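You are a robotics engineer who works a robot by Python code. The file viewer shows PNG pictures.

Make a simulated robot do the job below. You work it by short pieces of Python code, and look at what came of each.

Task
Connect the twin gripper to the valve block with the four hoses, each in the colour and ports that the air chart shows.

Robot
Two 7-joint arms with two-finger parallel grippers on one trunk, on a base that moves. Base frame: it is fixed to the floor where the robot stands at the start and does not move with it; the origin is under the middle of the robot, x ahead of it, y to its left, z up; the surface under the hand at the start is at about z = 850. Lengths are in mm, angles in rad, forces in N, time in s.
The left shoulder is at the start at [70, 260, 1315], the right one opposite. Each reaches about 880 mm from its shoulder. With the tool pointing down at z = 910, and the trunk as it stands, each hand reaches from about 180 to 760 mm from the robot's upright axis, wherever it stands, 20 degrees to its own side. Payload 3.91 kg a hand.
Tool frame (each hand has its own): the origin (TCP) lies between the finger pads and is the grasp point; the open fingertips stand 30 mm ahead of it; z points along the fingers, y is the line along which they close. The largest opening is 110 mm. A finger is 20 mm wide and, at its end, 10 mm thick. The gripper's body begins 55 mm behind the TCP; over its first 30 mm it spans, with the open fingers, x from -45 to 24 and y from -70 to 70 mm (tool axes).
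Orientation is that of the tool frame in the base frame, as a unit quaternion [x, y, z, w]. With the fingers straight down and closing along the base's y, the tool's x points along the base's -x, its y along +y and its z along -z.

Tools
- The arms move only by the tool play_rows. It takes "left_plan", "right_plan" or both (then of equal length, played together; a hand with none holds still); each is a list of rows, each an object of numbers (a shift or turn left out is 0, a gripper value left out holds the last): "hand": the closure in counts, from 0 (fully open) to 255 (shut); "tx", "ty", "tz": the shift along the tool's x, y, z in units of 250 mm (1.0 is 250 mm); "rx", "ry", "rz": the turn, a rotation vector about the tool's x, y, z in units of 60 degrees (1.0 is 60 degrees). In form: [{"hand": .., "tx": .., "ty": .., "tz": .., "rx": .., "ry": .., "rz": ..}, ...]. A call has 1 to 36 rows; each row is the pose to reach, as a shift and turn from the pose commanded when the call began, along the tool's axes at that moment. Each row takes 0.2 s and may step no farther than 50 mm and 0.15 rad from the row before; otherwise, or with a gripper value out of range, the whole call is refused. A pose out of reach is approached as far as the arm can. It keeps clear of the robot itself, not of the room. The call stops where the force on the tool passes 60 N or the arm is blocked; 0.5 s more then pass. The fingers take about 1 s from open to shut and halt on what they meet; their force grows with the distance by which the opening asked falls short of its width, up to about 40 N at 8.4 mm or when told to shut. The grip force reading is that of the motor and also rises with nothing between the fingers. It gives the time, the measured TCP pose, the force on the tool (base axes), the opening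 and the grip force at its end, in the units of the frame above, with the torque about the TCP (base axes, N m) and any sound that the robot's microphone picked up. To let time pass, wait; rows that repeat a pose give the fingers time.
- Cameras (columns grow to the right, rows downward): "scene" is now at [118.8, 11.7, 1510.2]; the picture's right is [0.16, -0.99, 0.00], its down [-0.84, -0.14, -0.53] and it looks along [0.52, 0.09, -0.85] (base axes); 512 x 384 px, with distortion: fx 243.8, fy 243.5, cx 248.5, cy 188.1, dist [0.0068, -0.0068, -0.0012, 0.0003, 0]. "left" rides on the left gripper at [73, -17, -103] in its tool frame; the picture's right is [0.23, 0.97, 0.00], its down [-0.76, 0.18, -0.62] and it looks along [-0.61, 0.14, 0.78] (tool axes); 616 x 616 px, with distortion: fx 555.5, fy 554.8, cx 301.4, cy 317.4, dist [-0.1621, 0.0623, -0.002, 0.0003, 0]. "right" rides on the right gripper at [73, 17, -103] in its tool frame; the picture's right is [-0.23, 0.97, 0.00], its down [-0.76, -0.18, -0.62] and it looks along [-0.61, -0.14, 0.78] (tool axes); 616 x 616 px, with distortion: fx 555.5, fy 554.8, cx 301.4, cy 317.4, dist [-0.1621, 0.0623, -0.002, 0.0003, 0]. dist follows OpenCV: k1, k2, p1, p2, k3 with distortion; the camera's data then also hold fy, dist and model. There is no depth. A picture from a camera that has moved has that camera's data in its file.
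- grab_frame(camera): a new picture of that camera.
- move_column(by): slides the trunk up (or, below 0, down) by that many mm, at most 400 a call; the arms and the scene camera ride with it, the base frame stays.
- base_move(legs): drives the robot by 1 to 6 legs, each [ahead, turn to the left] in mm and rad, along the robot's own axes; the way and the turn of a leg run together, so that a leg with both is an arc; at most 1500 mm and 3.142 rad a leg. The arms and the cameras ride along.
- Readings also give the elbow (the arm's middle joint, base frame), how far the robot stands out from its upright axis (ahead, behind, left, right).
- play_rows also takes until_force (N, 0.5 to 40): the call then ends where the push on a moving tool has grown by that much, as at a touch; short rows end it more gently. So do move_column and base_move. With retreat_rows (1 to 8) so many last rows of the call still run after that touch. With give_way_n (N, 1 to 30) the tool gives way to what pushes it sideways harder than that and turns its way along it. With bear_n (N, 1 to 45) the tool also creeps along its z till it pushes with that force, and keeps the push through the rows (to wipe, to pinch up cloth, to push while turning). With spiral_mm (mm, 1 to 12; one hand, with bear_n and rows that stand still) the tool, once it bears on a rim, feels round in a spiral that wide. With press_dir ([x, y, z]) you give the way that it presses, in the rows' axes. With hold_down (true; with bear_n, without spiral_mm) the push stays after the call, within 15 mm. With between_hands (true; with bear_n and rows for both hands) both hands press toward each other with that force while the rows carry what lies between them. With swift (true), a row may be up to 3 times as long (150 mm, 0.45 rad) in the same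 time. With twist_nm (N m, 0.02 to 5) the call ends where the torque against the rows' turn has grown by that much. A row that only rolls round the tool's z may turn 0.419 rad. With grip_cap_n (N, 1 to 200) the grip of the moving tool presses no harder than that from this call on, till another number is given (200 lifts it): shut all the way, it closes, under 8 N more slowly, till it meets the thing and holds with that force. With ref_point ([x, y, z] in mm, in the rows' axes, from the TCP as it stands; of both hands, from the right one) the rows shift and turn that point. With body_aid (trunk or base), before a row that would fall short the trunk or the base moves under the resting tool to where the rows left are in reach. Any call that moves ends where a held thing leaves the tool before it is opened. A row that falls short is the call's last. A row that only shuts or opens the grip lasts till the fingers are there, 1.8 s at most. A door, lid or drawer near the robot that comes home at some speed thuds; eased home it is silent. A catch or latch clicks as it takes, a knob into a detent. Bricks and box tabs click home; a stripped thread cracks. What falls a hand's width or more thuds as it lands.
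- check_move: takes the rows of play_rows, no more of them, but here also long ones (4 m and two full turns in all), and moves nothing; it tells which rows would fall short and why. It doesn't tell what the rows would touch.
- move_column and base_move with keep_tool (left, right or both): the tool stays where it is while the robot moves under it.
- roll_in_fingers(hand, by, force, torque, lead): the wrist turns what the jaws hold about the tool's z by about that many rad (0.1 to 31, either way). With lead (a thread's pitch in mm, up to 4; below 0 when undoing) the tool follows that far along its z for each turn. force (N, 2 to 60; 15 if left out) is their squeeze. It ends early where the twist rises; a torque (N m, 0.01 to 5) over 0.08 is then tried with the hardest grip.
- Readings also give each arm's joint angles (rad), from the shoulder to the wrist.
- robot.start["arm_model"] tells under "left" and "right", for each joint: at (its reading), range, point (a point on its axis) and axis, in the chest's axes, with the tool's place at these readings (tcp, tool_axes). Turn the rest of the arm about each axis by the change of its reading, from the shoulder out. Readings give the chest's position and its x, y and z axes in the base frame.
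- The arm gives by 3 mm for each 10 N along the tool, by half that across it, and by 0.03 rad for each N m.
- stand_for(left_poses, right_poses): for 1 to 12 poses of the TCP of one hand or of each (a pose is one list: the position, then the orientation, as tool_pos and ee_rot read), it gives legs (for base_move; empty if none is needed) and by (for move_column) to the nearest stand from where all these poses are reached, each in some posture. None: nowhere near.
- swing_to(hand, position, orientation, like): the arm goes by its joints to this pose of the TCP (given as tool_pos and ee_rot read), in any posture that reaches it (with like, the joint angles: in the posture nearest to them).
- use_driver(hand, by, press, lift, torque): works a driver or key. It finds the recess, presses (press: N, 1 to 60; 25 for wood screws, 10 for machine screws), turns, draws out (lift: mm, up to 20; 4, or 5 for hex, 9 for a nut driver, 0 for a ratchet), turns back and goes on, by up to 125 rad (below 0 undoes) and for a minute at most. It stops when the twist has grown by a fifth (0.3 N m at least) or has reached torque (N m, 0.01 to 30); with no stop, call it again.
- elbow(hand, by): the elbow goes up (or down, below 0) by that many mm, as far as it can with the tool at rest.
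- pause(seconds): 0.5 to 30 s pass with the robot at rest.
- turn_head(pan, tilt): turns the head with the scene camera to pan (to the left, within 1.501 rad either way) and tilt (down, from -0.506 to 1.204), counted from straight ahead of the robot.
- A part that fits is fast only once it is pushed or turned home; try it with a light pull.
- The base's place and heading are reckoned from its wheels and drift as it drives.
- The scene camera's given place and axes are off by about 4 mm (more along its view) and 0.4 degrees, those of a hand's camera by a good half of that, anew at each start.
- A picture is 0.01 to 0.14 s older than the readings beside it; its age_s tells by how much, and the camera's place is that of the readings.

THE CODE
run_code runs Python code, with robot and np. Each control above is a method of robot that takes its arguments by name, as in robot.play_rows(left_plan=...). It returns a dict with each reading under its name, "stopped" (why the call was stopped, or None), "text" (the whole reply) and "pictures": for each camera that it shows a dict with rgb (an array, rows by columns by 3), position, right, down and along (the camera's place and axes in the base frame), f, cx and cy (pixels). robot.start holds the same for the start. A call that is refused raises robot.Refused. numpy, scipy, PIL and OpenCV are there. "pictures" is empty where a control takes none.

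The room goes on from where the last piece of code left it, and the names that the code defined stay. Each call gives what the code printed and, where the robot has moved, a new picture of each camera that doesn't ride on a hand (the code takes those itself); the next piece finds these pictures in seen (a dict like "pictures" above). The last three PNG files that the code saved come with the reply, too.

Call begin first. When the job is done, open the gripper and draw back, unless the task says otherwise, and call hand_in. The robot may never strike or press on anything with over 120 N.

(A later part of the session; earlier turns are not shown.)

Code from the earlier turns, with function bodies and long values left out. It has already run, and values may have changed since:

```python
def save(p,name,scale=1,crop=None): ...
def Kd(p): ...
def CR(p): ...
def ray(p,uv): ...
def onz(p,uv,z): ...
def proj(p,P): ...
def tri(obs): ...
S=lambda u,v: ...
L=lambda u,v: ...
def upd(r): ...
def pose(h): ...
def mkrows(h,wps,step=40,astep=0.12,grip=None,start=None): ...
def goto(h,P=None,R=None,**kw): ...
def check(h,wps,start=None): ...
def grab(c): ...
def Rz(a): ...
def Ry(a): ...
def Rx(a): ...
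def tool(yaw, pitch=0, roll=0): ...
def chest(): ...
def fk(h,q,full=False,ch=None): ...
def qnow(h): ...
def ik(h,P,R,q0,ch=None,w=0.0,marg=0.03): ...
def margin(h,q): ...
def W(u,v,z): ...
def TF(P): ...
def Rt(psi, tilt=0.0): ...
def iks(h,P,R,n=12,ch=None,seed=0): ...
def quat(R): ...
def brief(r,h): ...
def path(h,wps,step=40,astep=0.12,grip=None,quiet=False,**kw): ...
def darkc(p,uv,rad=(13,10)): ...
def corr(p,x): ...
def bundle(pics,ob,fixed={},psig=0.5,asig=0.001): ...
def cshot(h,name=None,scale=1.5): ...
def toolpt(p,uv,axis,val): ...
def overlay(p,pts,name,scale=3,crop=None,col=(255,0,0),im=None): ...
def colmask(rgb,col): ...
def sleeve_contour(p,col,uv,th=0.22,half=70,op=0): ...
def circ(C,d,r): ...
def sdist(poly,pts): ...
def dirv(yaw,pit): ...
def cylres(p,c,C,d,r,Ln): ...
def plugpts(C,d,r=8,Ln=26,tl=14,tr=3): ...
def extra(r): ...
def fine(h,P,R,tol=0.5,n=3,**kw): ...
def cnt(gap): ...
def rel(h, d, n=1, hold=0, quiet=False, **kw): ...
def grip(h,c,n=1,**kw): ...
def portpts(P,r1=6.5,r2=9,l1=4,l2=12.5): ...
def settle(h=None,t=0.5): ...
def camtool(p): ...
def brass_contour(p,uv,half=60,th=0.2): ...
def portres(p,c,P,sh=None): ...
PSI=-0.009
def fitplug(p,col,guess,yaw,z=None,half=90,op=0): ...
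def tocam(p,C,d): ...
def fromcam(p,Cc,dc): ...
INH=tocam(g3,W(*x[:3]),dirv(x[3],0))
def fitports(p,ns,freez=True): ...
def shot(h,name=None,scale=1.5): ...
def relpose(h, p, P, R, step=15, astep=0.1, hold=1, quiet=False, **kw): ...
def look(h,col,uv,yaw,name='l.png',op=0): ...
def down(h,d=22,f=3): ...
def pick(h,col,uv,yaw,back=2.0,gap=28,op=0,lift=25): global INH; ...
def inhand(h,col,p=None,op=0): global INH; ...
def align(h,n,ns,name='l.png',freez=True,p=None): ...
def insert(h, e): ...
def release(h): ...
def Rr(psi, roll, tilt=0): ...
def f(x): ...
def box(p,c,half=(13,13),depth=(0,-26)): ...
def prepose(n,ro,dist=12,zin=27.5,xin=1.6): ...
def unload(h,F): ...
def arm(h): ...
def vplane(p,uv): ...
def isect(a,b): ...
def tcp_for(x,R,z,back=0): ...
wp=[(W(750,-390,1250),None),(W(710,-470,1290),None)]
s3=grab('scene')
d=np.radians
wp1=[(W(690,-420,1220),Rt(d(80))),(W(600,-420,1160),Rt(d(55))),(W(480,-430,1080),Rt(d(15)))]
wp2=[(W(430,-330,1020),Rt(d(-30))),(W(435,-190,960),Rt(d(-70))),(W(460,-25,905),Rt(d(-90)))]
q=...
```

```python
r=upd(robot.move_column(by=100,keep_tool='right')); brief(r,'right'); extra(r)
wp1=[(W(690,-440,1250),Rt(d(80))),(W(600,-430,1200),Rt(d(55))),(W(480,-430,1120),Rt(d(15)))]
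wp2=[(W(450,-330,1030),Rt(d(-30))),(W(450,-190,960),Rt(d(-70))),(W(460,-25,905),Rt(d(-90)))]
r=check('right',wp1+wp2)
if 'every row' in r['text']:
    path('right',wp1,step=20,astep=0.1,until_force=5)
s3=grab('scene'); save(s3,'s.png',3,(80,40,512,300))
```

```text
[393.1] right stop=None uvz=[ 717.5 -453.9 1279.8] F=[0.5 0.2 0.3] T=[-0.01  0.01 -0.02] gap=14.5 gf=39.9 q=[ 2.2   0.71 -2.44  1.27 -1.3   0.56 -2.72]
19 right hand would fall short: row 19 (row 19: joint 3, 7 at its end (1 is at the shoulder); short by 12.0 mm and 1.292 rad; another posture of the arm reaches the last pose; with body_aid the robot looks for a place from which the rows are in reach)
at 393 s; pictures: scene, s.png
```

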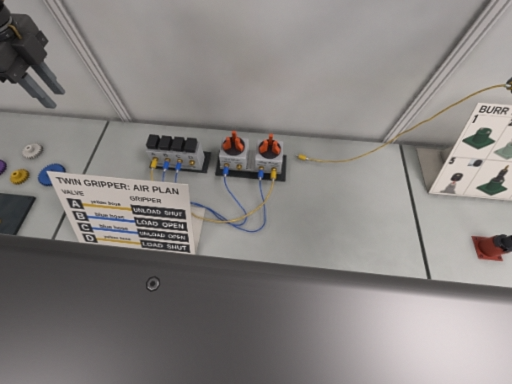

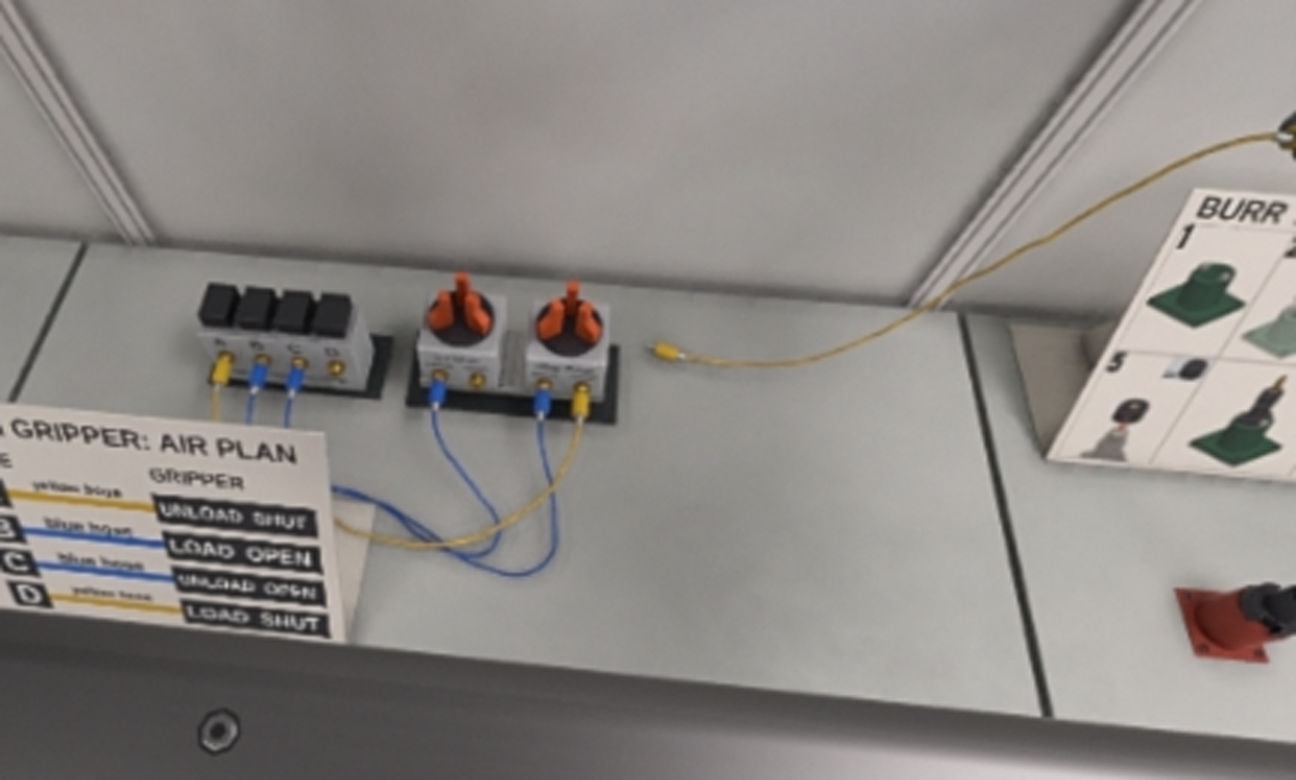

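```python
wp1=[(W(690,-445,1275),Rt(d(80))),(W(600,-440,1260),Rt(d(55))),(W(490,-440,1210),Rt(d(20)))]
r=check('right',wp1+[(W(460,-380,1090),Rt(d(-10)))])
if 'every row' in r['text']:
    path('right',wp1,step=20,astep=0.1,until_force=5)
s3=grab('scene'); save(s3,'s.png',3,(80,40,512,300))
```

```text
11 every row is in reach
[403.3] right stop=None uvz=[ 489.8 -438.5 1212.2] F=[-1.1 -0.4 -0.8] T=[ 0.03 -0.02  0.03] gap=14.5 gf=40.3 q=[ 2.52  1.31 -2.47  2.26 -1.46  0.19 -1.07]
at 404 s; pictures: scene, s.png
```

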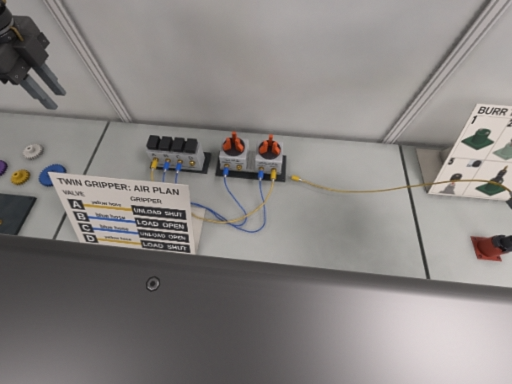

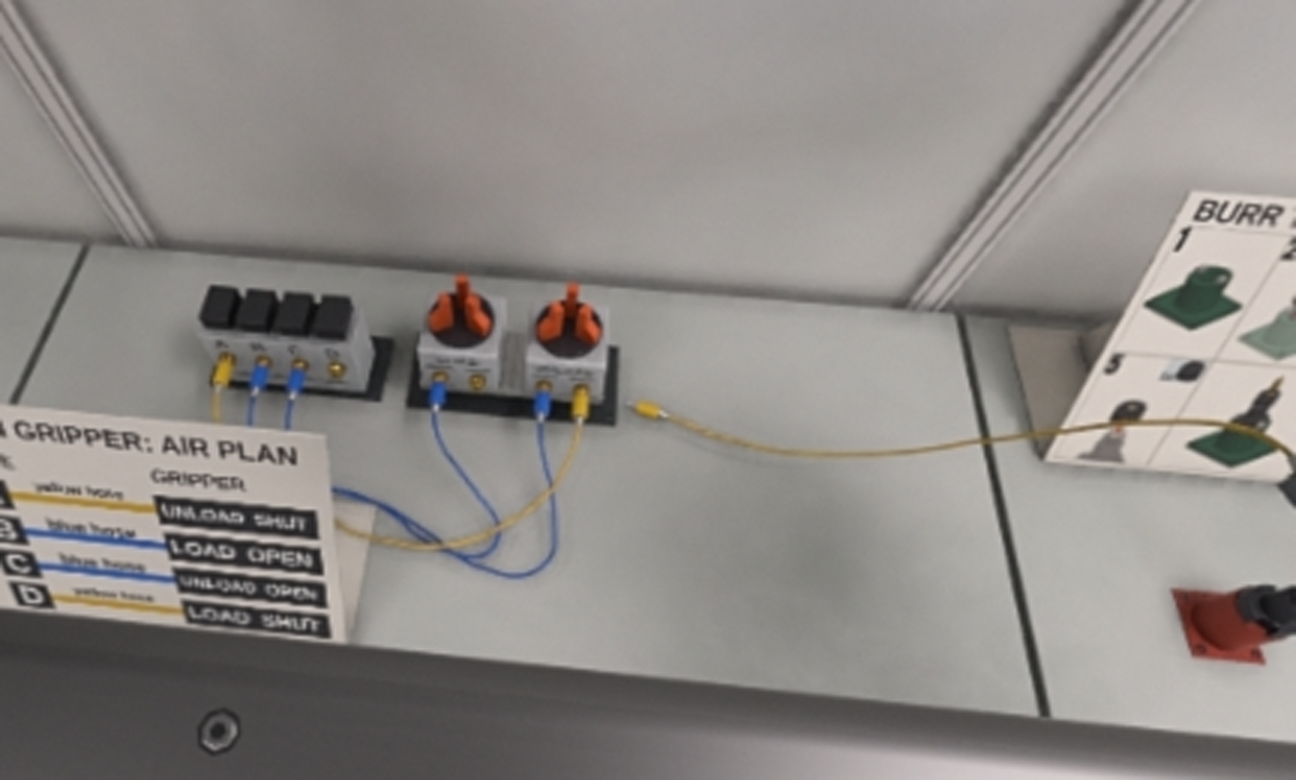

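```python
wp2=[(W(455,-420,1090),Rt(d(0))),(W(430,-350,1010),Rt(d(-30)))]
r=check('right',wp2)
if 'every row' in r['text']:
    path('right',wp2,step=20,astep=0.1,until_force=5)
s3=grab('scene'); save(s3,'s1.png',2,(80,40,512,300))
wp3=[(W(425,-210,950),Rt(d(-70))),(W(455,-25,905),Rt(d(-90)))]
r=check('right',wp3)
if 'every row' in r['text']:
    path('right',wp3,step=20,astep=0.1,until_force=5)
s3=grab('scene'); save(s3,'s.png',3,(80,40,512,300))
p=cshot('right','l.png')
```

```text
6 every row is in reach
[414.7] right stop=None uvz=[ 431.4 -350.4 1009.3] F=[1.3 0.6 0.9] T=[ 0.    0.05 -0.01] gap=14.5 gf=39.8 q=[ 1.46  1.17 -2.13  2.35 -1.1  -0.47  0.02]
8 every row is in reach
[429.0] right stop=None uvz=[455.2 -23.3 905.3] F=[ 0.1  0.3 -0.8] T=[0.   0.02 0.03] gap=14.5 gf=40.1 q=[ 1.16  0.08 -2.04  1.88 -1.23 -0.54  1.8 ]
at 429 s; pictures: scene, s1.png, s.png, l.png
```

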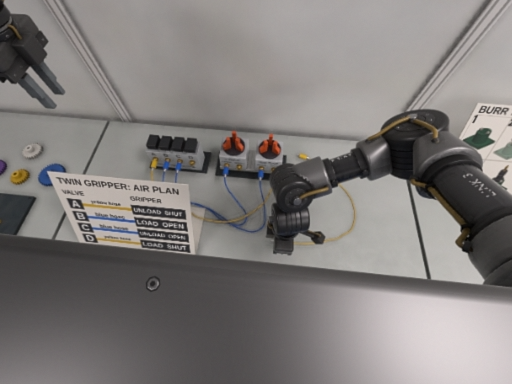

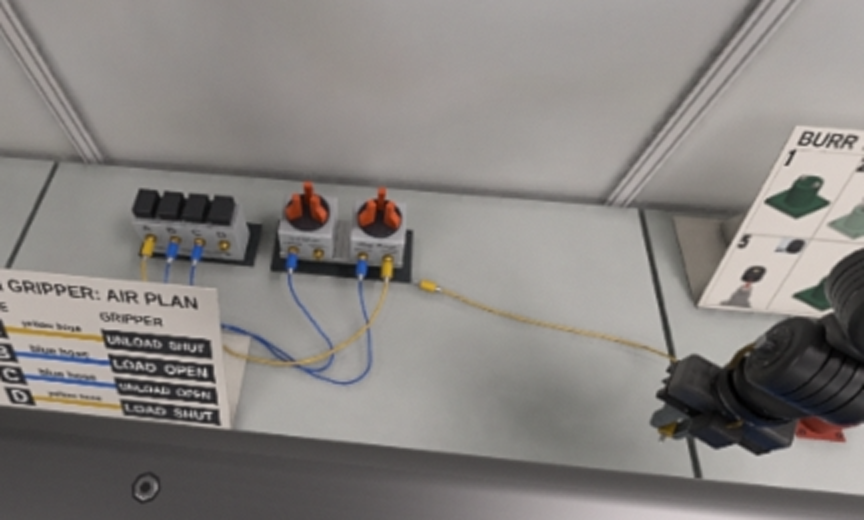

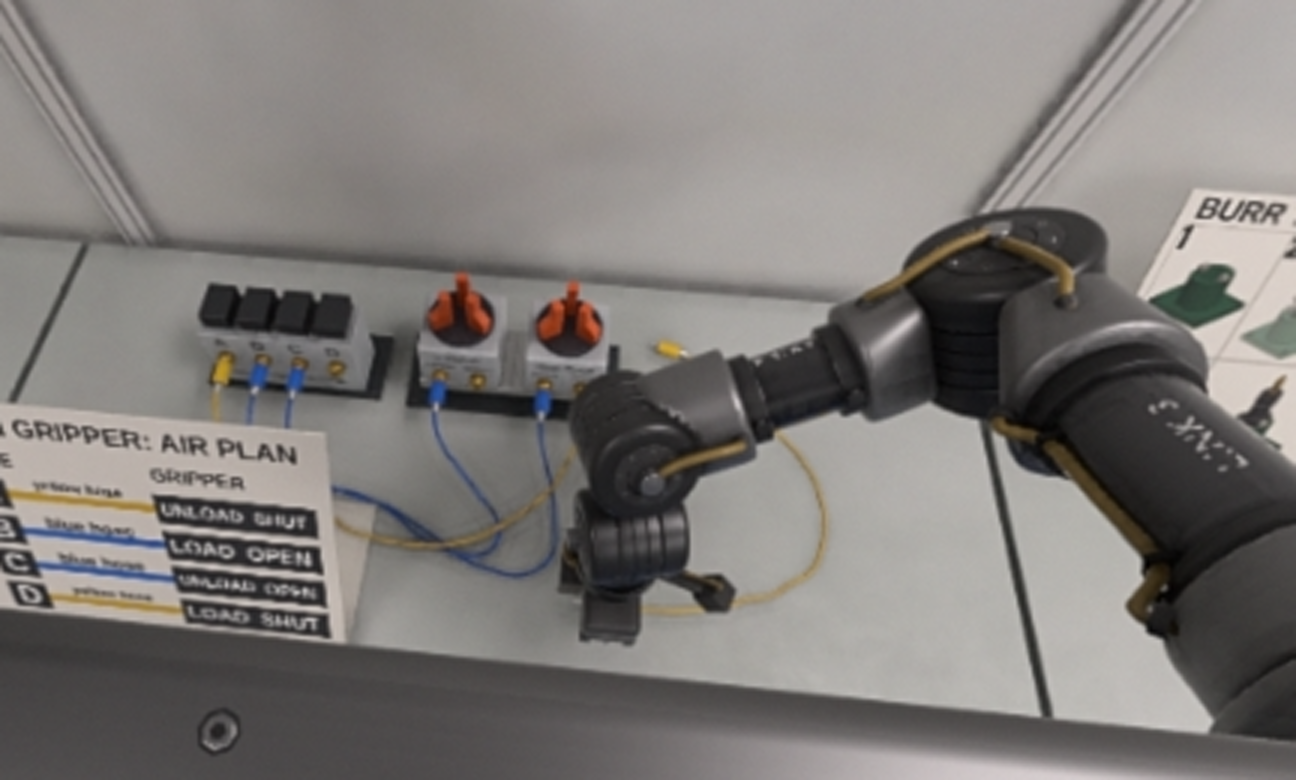

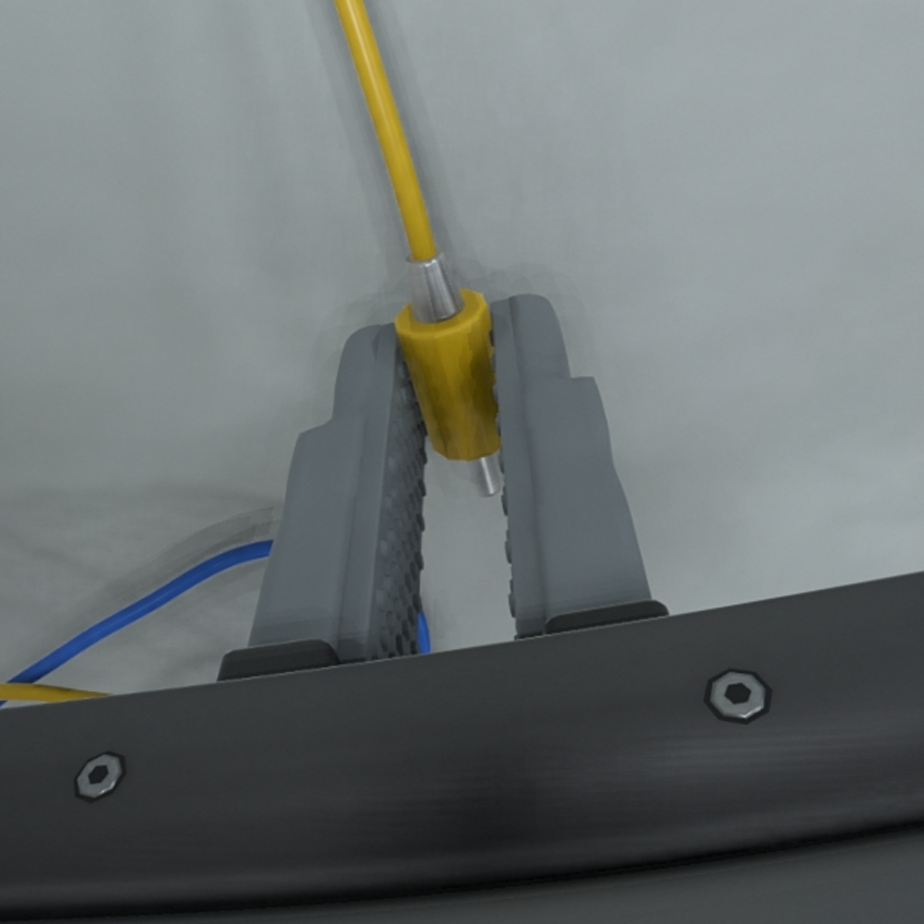

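```python
down('right',30)
rel('right',(0,0,1.0))
grip('right',cnt(28),2)
rel('right',(0,0,60),n=4)
p=cshot('right','l.png')
path('right',[(W(520,-200,1050),Rt(d(-60))),(W(560,-350,1130),Rt(d(-30)))])
s3=grab('scene'); save(s3,'s.png',3,(80,40,512,300))
```

```text
down True [456.9 -25.9 882.8] [-0.1 -0.3  0.3]
[432.5] right stop=None uvz=[456.6 -26.4 882.9] F=[-0.3  0.4 -0.8] T=[ 0.02 -0.03  0.01] gap=14.5 gf=39.8 q=[ 1.11  0.09 -2.05  1.81 -1.18 -0.56  1.72]
[433.2] right stop=None uvz=[456.8 -26.  882.8] F=[-0.1  0.4 -0.2] T=[-0.01 -0.02 -0.02] gap=28.9 gf=0.1 q=[ 1.11  0.09 -2.05  1.81 -1.17 -0.56  1.71]
[434.5] right stop=None uvz=[456.4 -26.4 943.3] F=[-0.6 -0.1 -0.2] T=[-0.01  0.01 -0.01] gap=28.9 gf=0.0 q=[ 1.26  0.06 -2.04  1.99 -1.25 -0.48  1.92]
[437.5] right stop=None uvz=[ 558.8 -353.1 1130.3] F=[-0.4  0.3 -1. ] T=[-0.03 -0.02 -0.05] gap=28.9 gf=0.0 q=[ 1.83  1.04 -2.02  2.14 -1.31 -0.01  0.02]
at 437 s; pictures: scene, l.png, s.png
```

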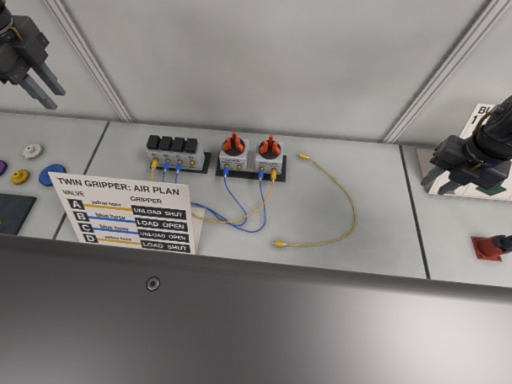

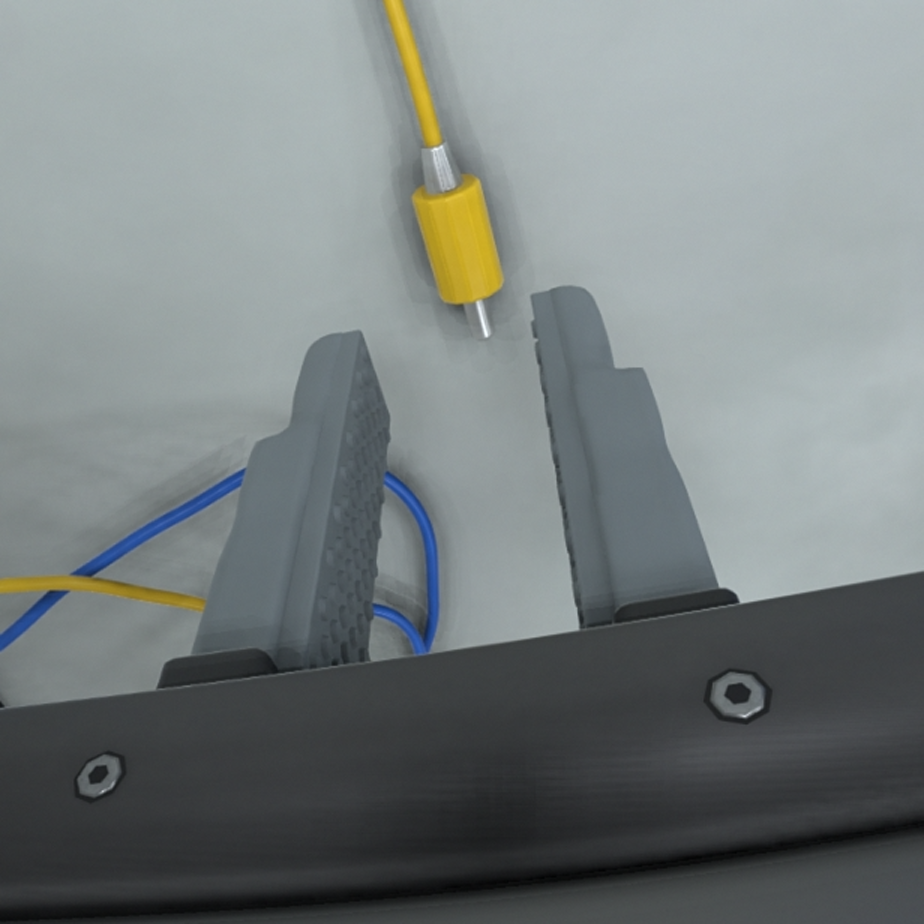

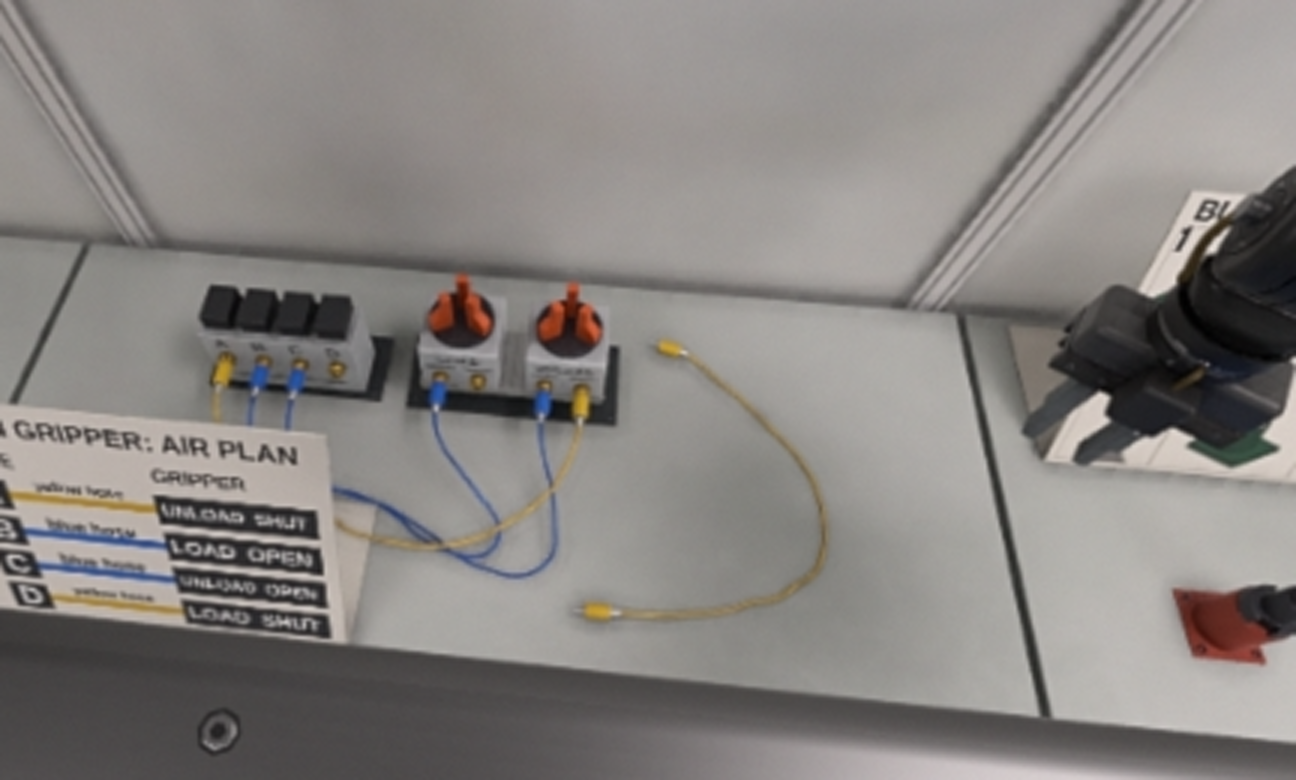

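```python
path('right',[(W(560,-350,1200),None)])
r=upd(robot.move_column(by=-100)); brief(r,'left'); brief(r,'right')
wp=[(W(620,250,1160),None),(W(580,60,1100),None),(W(480,-20,1000),None),(W(457,-26,935),None)]
r=check('left',wp+[(W(457,-26,880),None)])
if 'every row' in r['text']:
    path('left',wp); arm('left')
    p=pick('left','y',(457,-24),np.pi/2); inhand('left','y',p); INHL=INH
```

```text
[439.1] right stop=None uvz=[ 557.7 -346.9 1199.3] F=[-1.5  0.5 -0.2] T=[-0.01  0.02 -0.01] gap=28.9 gf=0.0 q=[ 2.1   1.02 -2.11  2.2  -1.35  0.18  0.08]
[440.9] left stop=None uvz=[ 599.7  468.8 1181.3] F=[ 0.5 -0.5  0.6] T=[-0.02 -0.01  0.01] gap=27.5 gf=0.0 q=[ 2.38  0.96 -2.29  1.96 -1.4   0.39  0.87]
[440.9] right stop=None uvz=[ 558.8 -347.1 1100.5] F=[ 0.5  0.6 -0.1] T=[ 0.01 -0.01  0.01] gap=28.9 gf=0.0 q=[ 2.12  1.01 -2.13  2.2  -1.33  0.18  0.08]
14 every row is in reach
[445.8] left stop=None uvz=[458.5 -24.1 936.4] F=[ 0.4 -0.2  0.4] T=[-0.   -0.01  0.04] gap=27.5 gf=0.0 q=[ 1.57 -0.3  -1.99  1.88 -1.17 -0.12  2.16]
left elbow [ 569.  157. 1298.] j5 [ 467.  -31. 1204.] j6 [ 459.  -25. 1128.]
plug fit [455.5 -24.5 853.5] yaw 91.0 rms 0.31
 in tool [-1.5 -2.9 81.7] [ 1.   -0.02  0.  ]
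plug fit [456.5 -24.4 853.5] yaw 91.0 rms 0.38
 in tool [ 4.6  0.3 40.3] [1. 0. 0.]
down True [454.8 -26.3 880.3] [-0.3 -0.4  0.8]
plug fit [455.8 -26.7 854.5] yaw 91.0 rms 0.5
 in tool [ 0.9 -0.1 27.3] [ 1.  0. -0.]
[451.4] left stop=None uvz=[455.6 -26.8 882. ] F=[-0.1  0.7  0.5] T=[0.01 0.01 0.02] gap=14.3 gf=40.2 q=[ 1.41 -0.31 -2.07  1.76 -1.15 -0.23  2.08]
[452.8] left stop=None uvz=[454.8 -27.8 906. ] F=[ 0.9  0.1 -1.1] T=[ 0.04  0.02 -0.02] gap=14.3 gf=40.2 q=[ 1.46 -0.31 -2.02  1.81 -1.18 -0.2   2.12]
inhand [ 0.9  -0.29  0.  ] z 27.3 rms 0.57
at 453 s; pictures: scene, g.png
```

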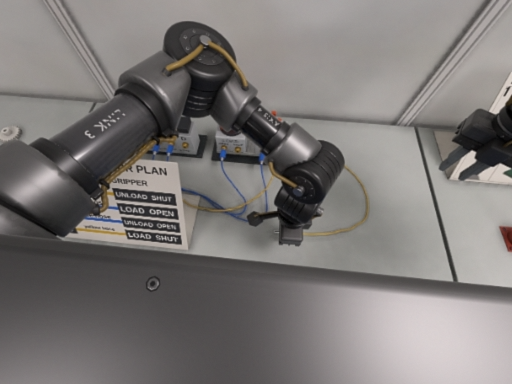

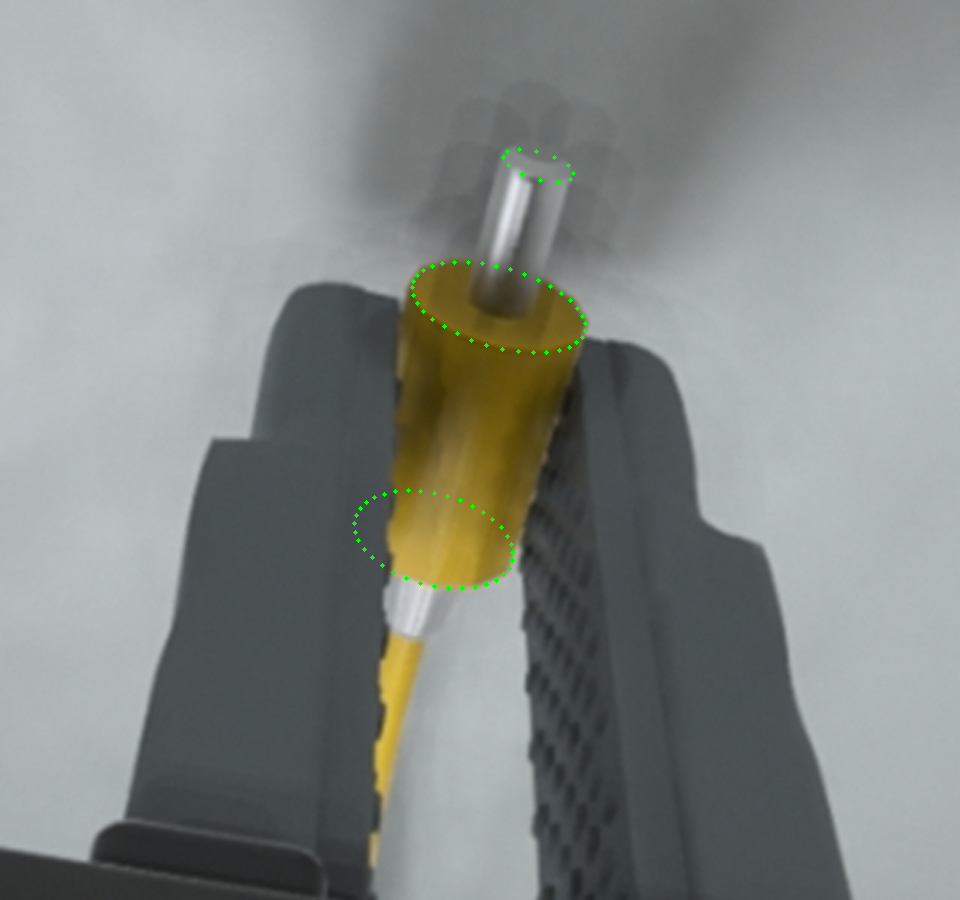

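```python
path('left',[(W(457,-15,960),None),(W(495,95,975),None)],step=15)
s3=grab('scene'); save(s3,'s.png',3,(80,40,512,300))
```

```text
[455.7] left stop=None uvz=[495.1  96.3 973.6] F=[-0.4 -0.7 -1.4] T=[-0.01 -0.02 -0.02] gap=14.3 gf=40.0 q=[ 1.63  0.06 -1.95  2.18 -1.22 -0.16  2.1 ]
at 456 s; pictures: scene, s.png
```

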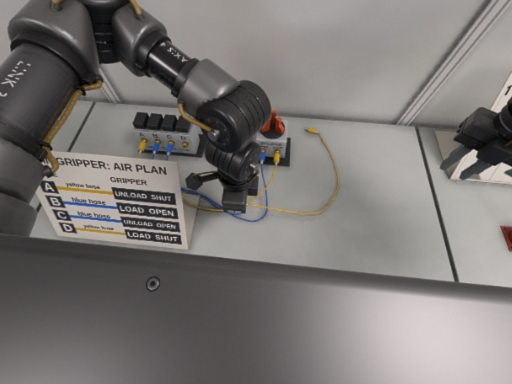

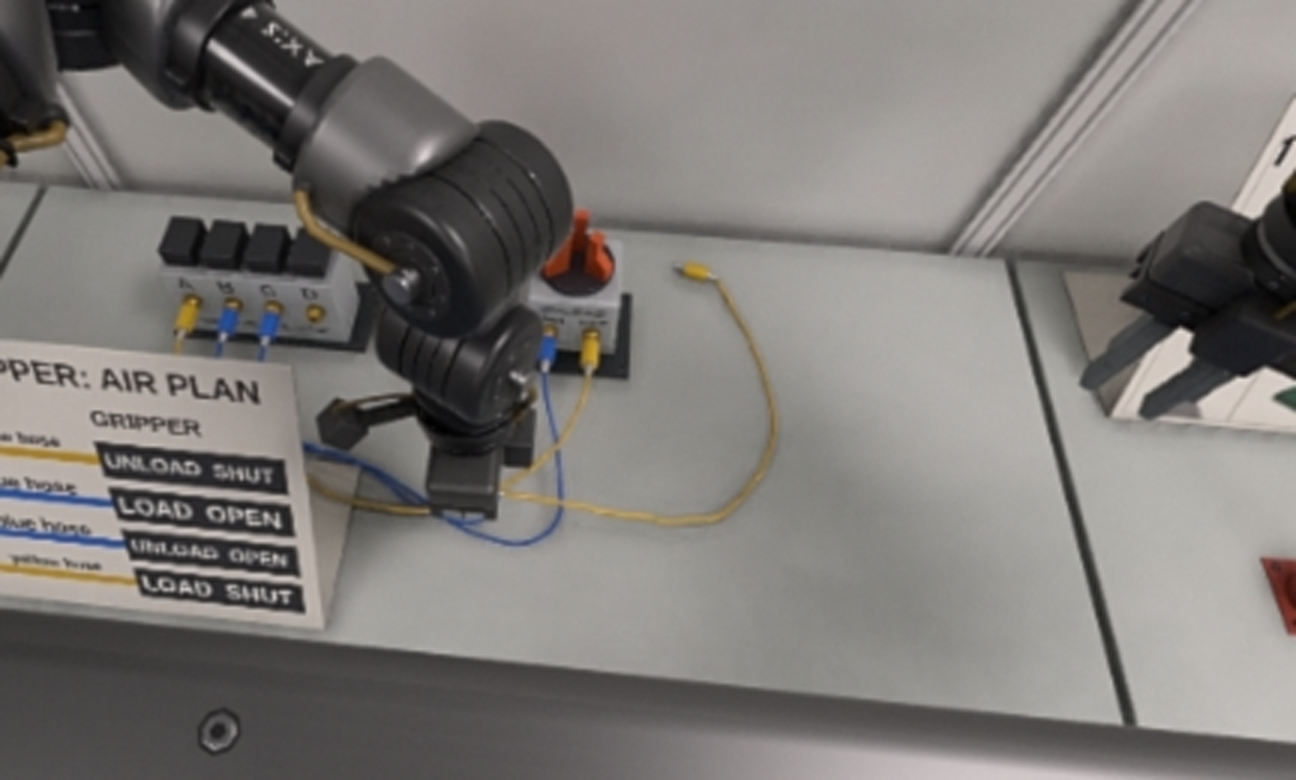

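```python
g=TF(onz(s3,(80+697/3,40+271/3),857)); print(g)
wp=[(W(680,-250,1080),Rt(d(30))),(W(770,-135,1000),Rt(d(78)))]
r=check('right',wp+[(W(g[0],g[1],930),None),(W(g[0],g[1],878),None)])
if 'every row' in r['text']:
    path('right',wp,step=30); arm('right')
    p,x=look('right','y',g[:2],d(78))
```

```text
[ 826.44 -118.02  857.  ]
14 every row is in reach
[460.3] right stop=None uvz=[ 771.1 -138.  1001.8] F=[ 0.3  0.7 -0.2] T=[-0.01  0.    0.  ] gap=28.9 gf=0.1 q=[ 1.76  0.18 -2.25  1.24 -1.01  0.38 -1.84]
right elbow [ 588. -267. 1368.] j5 [ 745. -125. 1262.] j6 [ 771. -138. 1190.]
plug fit [ 823.1 -112.6  853.5] yaw 72.4 rms 5.51
 in tool [ 36.5  46.2 146.5] [ 0.99  0.1  -0.  ]
at 460 s; pictures: scene, l.png
```

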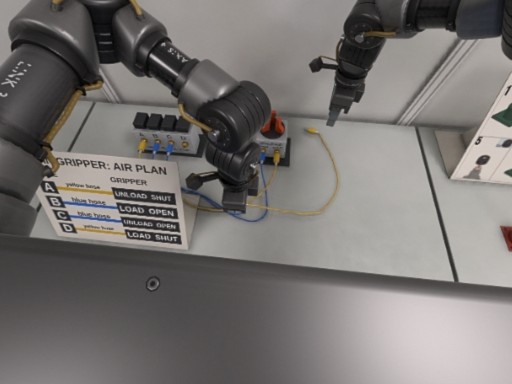

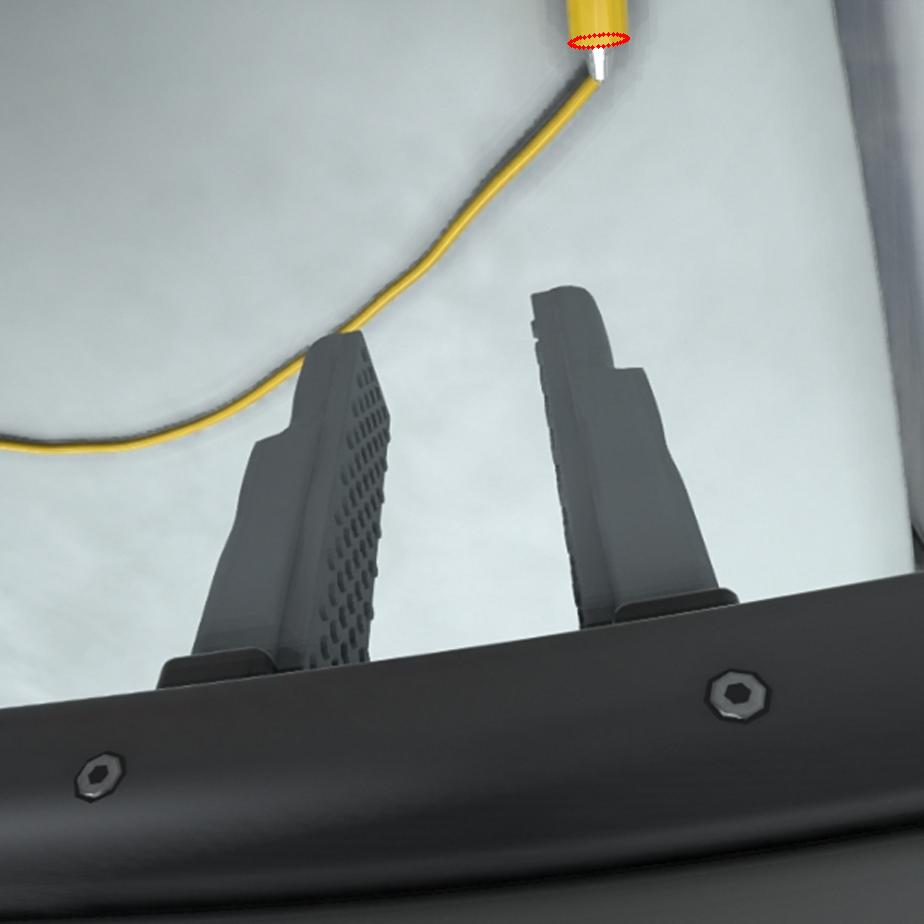

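```python
R=Rr(d(76),-0.05)
relpose('right',p,tcp_for(x,R,940),R,step=15,until_force=6); arm('right')
p,x=look('right','y',x[:2],x[3])
R=Rr(x[3],-0.05)
back=2*np.array([np.cos(x[3]),np.sin(x[3]),0,0])
relpose('right',p,tcp_for(x-back,R,893),R,step=8,until_force=6); arm('right')
p,x=look('right','y',x[:2],x[3])
```

```text
[464.1] right stop=None uvz=[ 819.  -110.6  939.8] F=[ 0.5 -0.   0.2] T=[0.02 0.01 0.  ] gap=28.9 gf=0.1 q=[ 1.54 -0.01 -2.24  0.74 -1.03  0.42 -2.02]
right elbow [ 592. -194. 1287.] j5 [ 783.  -88. 1200.] j6 [ 810. -108. 1130.]
plug fit [ 824.7 -113.5  853.5] yaw 73.3 rms 0.31
 in tool [-1.9  2.3 87.5] [1.   0.05 0.01]
[466.5] right stop=None uvz=[ 822.7 -115.4  890.7] F=[ 0.5  0.6 -0.4] T=[-0.03 -0.   -0.02] gap=28.9 gf=0.1 q=[ 1.42 -0.08 -2.33  0.54 -0.97  0.48 -2.01]
right elbow [ 584. -168. 1244.] j5 [ 782.  -89. 1149.] j6 [ 812. -113. 1082.]
plug fit [ 826.1 -111.9  853.5] yaw 73.2 rms 0.53
 in tool [ 4.   0.2 38.2] [1. 0. 0.]
at 466 s; pictures: scene, l.png
```

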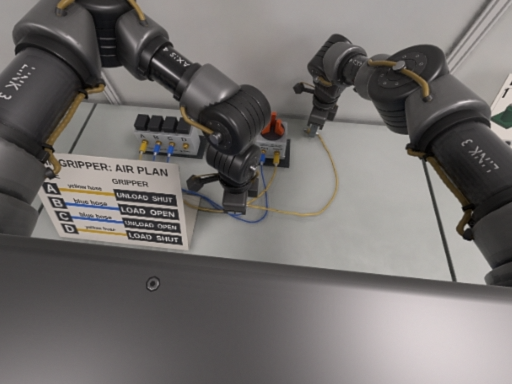

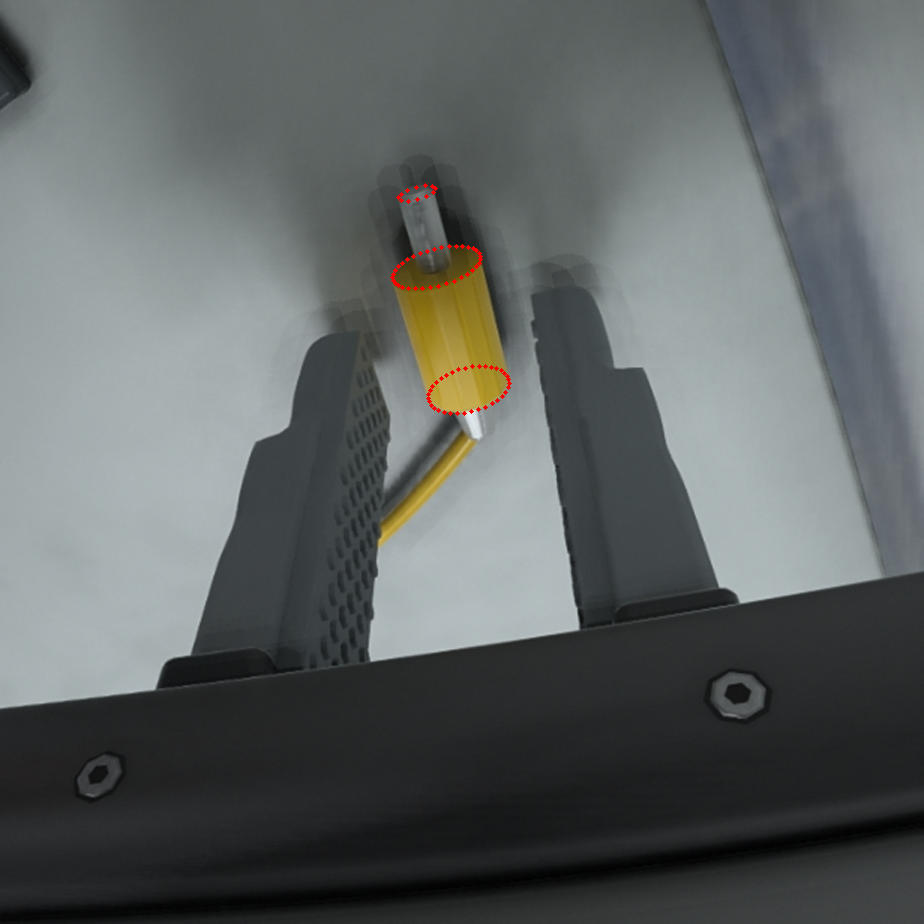

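```python
rel('right',(1.5*np.cos(x[3])+0.5,1.5*np.sin(x[3]),0),hold=1,quiet=True)
r=down('right',18)
rel('right',(0,0,1.1),hold=1)
p=cshot('right'); x=fitplug(p,'y',x[:3],x[3]); INH=tocam(p,W(*x[:3]),dirv(x[3],0))
P,R=p['ctool']; print(' in tool',(R.T@(W(*x[:3])-P)).round(1),(R.T@dirv(x[3],0)).round(3))
grip('right',255,3)
rel('right',(-8,0,25),n=3,hold=1)
inhand('right','y'); INHR=INH
wp=[(W(780,-140,950),Rt(d(50))),(W(700,-170,970),Rt(d(0))),(W(650,-170,970),Rt(d(-20)))]
r=check('right',wp)
if 'every row' in r['text']: path('right',wp,step=20,astep=0.1,until_force=6)
s3=grab('scene'); save(s3,'s.png',3,(80,40,512,300))
```

```text
down True [ 823.8 -113.9  881.8] [0.5 0.1 1.1]
[469.5] right stop=None uvz=[ 823.4 -113.7  883.7] F=[-0.  -0.2 -0.1] T=[ 0.01 -0.    0.01] gap=28.9 gf=0.1 q=[ 1.39 -0.11 -2.39  0.46 -0.94  0.54 -2.  ]
plug fit [ 825.3 -111.1  852.9] yaw 73.4 rms 0.64
 in tool [ 1.8 -1.2 30. ] [ 1. -0.  0.]
[470.5] right stop=None uvz=[ 823.5 -113.8  883.6] F=[-0.1  0.5  0.2] T=[-0.01 -0.02  0.  ] gap=14.6 gf=40.1 q=[ 1.39 -0.12 -2.4   0.46 -0.94  0.55 -2.  ]
[471.6] right stop=None uvz=[ 816.1 -114.7  908. ] F=[-0.9  0.1 -0.8] T=[ 0.02 -0.01 -0.01] gap=14.6 gf=40.4 q=[ 1.47 -0.03 -2.25  0.67 -1.    0.4  -1.99]
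inhand [ 1.5  -0.25  0.02] z 30.0 rms 1.04
10 every row is in reach
[480.0] right stop=None uvz=[ 649.1 -168.5  970.2] F=[0.1 0.5 0.2] T=[-0.01  0.   -0.01] gap=14.6 gf=39.8 q=[ 1.61  0.48 -1.93  1.78 -1.23 -0.03  0.06]
at 480 s; pictures: scene, g.png, s.png
```

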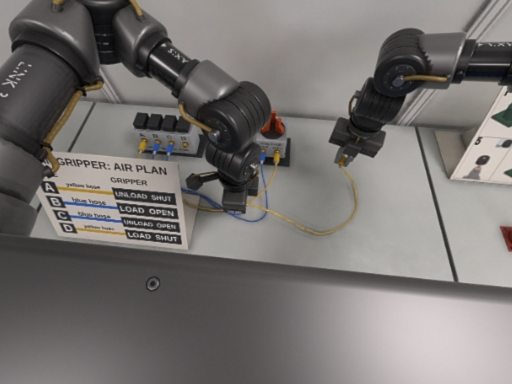

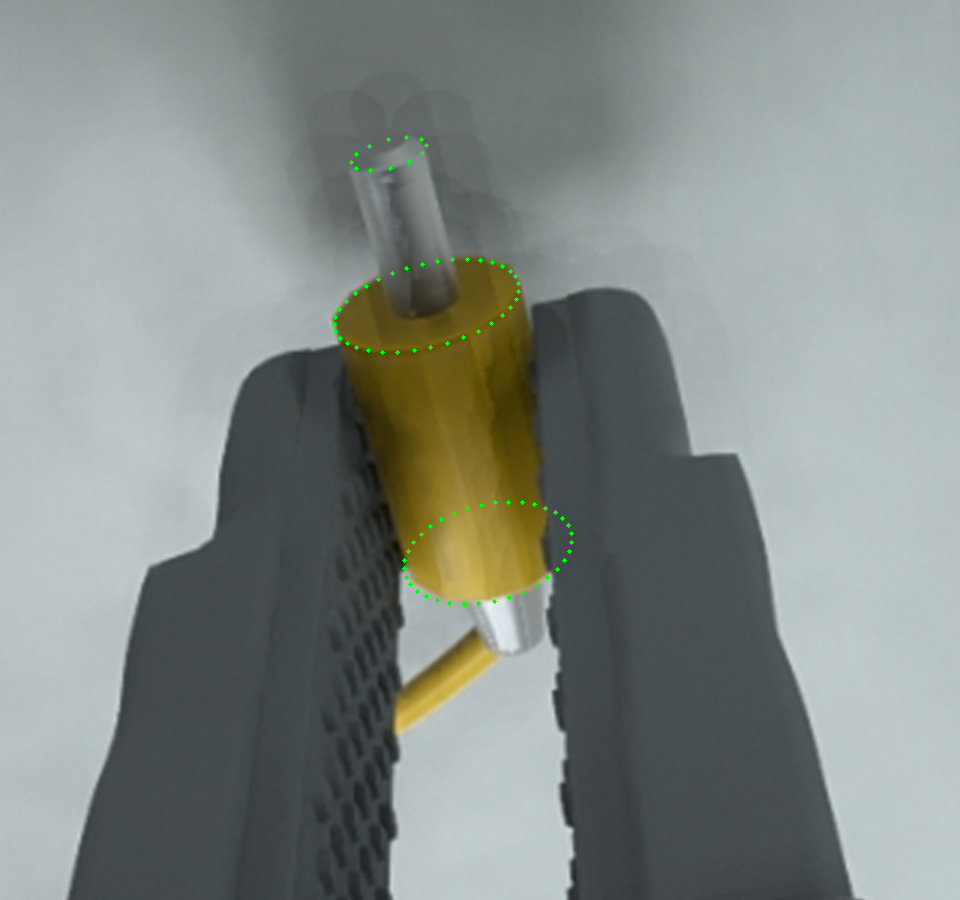

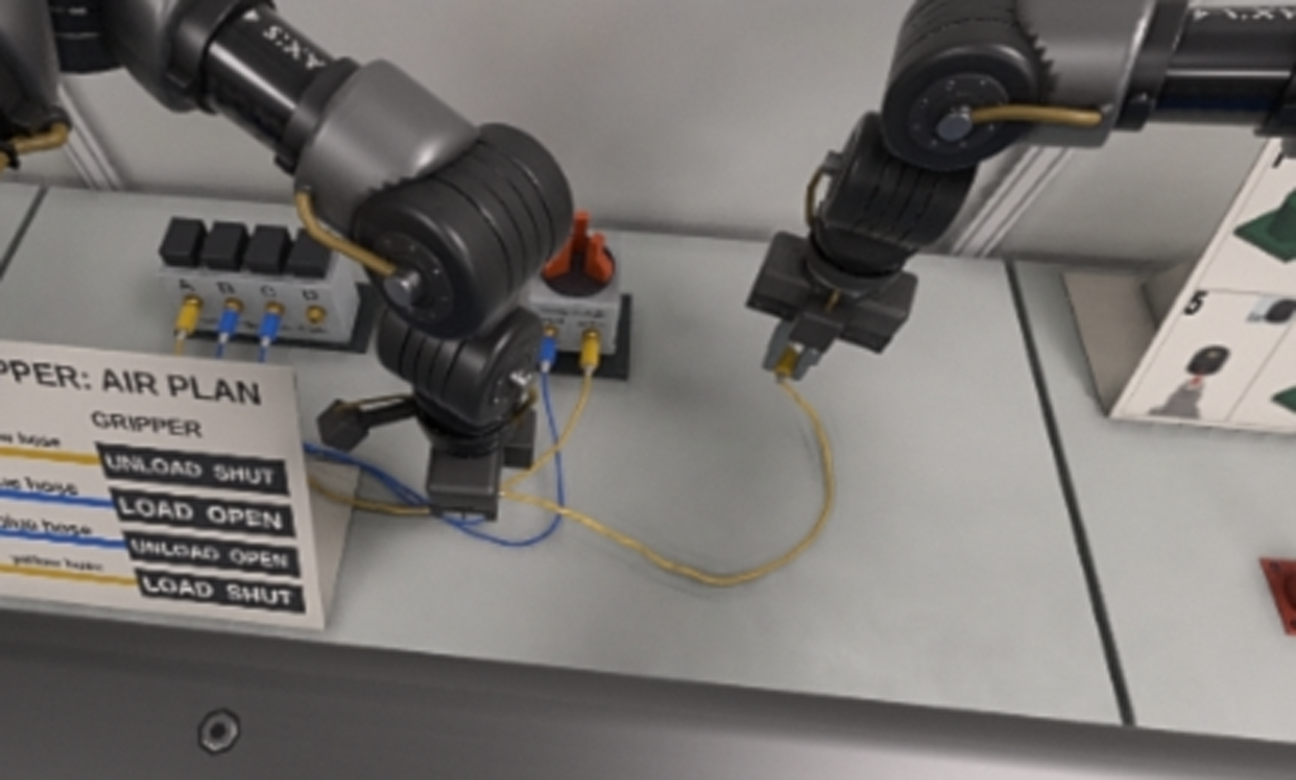

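```python
path('left',[(W(560,105,985),None),(W(612,130,985),None)],step=20)
path('right',[(W(610,-100,985),Rt(d(-25)))],step=20)
INH=INHL
Pp,Rp=prepose('D',0,13,26.8,0.9)
path('left',[(W(622,210,980),Rt(0.9)),(W(628,283,970),Rt(PSI)),(Pp+W(-8,0,12),None),(Pp,None)],step=15,astep=0.1)
e,dx,p=align('left','D',['C','D'],name=None)
rel('left',(e[0]-11,e[1],e[2]-0.3),hold=2)
e,dx,p=align('left','D',['C','D'])
s3=grab('scene'); save(s3,'s.png',3,(80,40,512,300))
pr=cshot('right','r.png',1.2)
```

```text
[481.9] left stop=None uvz=[611.3 129.9 983.1] F=[-0.4 -0.4 -1.1] T=[ 0.    0.   -0.03] gap=14.3 gf=39.8 q=[ 1.66  0.21 -1.97  1.84 -1.18 -0.02  1.64]
[483.3] right stop=None uvz=[ 610.  -100.9  985.4] F=[ 0.3 -0.3  0.3] T=[-0.01  0.    0.01] gap=14.6 gf=40.3 q=[ 1.63  0.33 -1.94  1.9  -1.23 -0.05  0.41]
[488.0] left stop=None uvz=[642.4 281.1 933.6] F=[-0.1  0.2 -0.1] T=[ 0.04 -0.01  0.  ] gap=14.3 gf=40.0 q=[ 1.66  0.51 -2.19  1.8  -0.99 -0.05 -0.32]
ports ['C', 'D'] shift [-1.59  1.06 -0.07] rms 0.53
tip [669.7 282.3 905.3] dir [1.0, -0.01, 0.003] port-tip [11.   1.4  1.4]
[488.6] left stop=None uvz=[642.8 284.1 934.4] F=[-0.4  0.1 -0.4] T=[ 0.03 -0.01  0.01] gap=14.3 gf=39.8 q=[ 1.66  0.51 -2.19  1.8  -0.99 -0.05 -0.32]
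ports ['C', 'D'] shift [-1.55  0.83  0.25] rms 0.47
tip [670.6 284.2 906.8] dir [1.0, -0.009, 0.002] port-tip [10.2 -0.8  0.2]
at 489 s; pictures: scene, l.png, s.png, r.png
```

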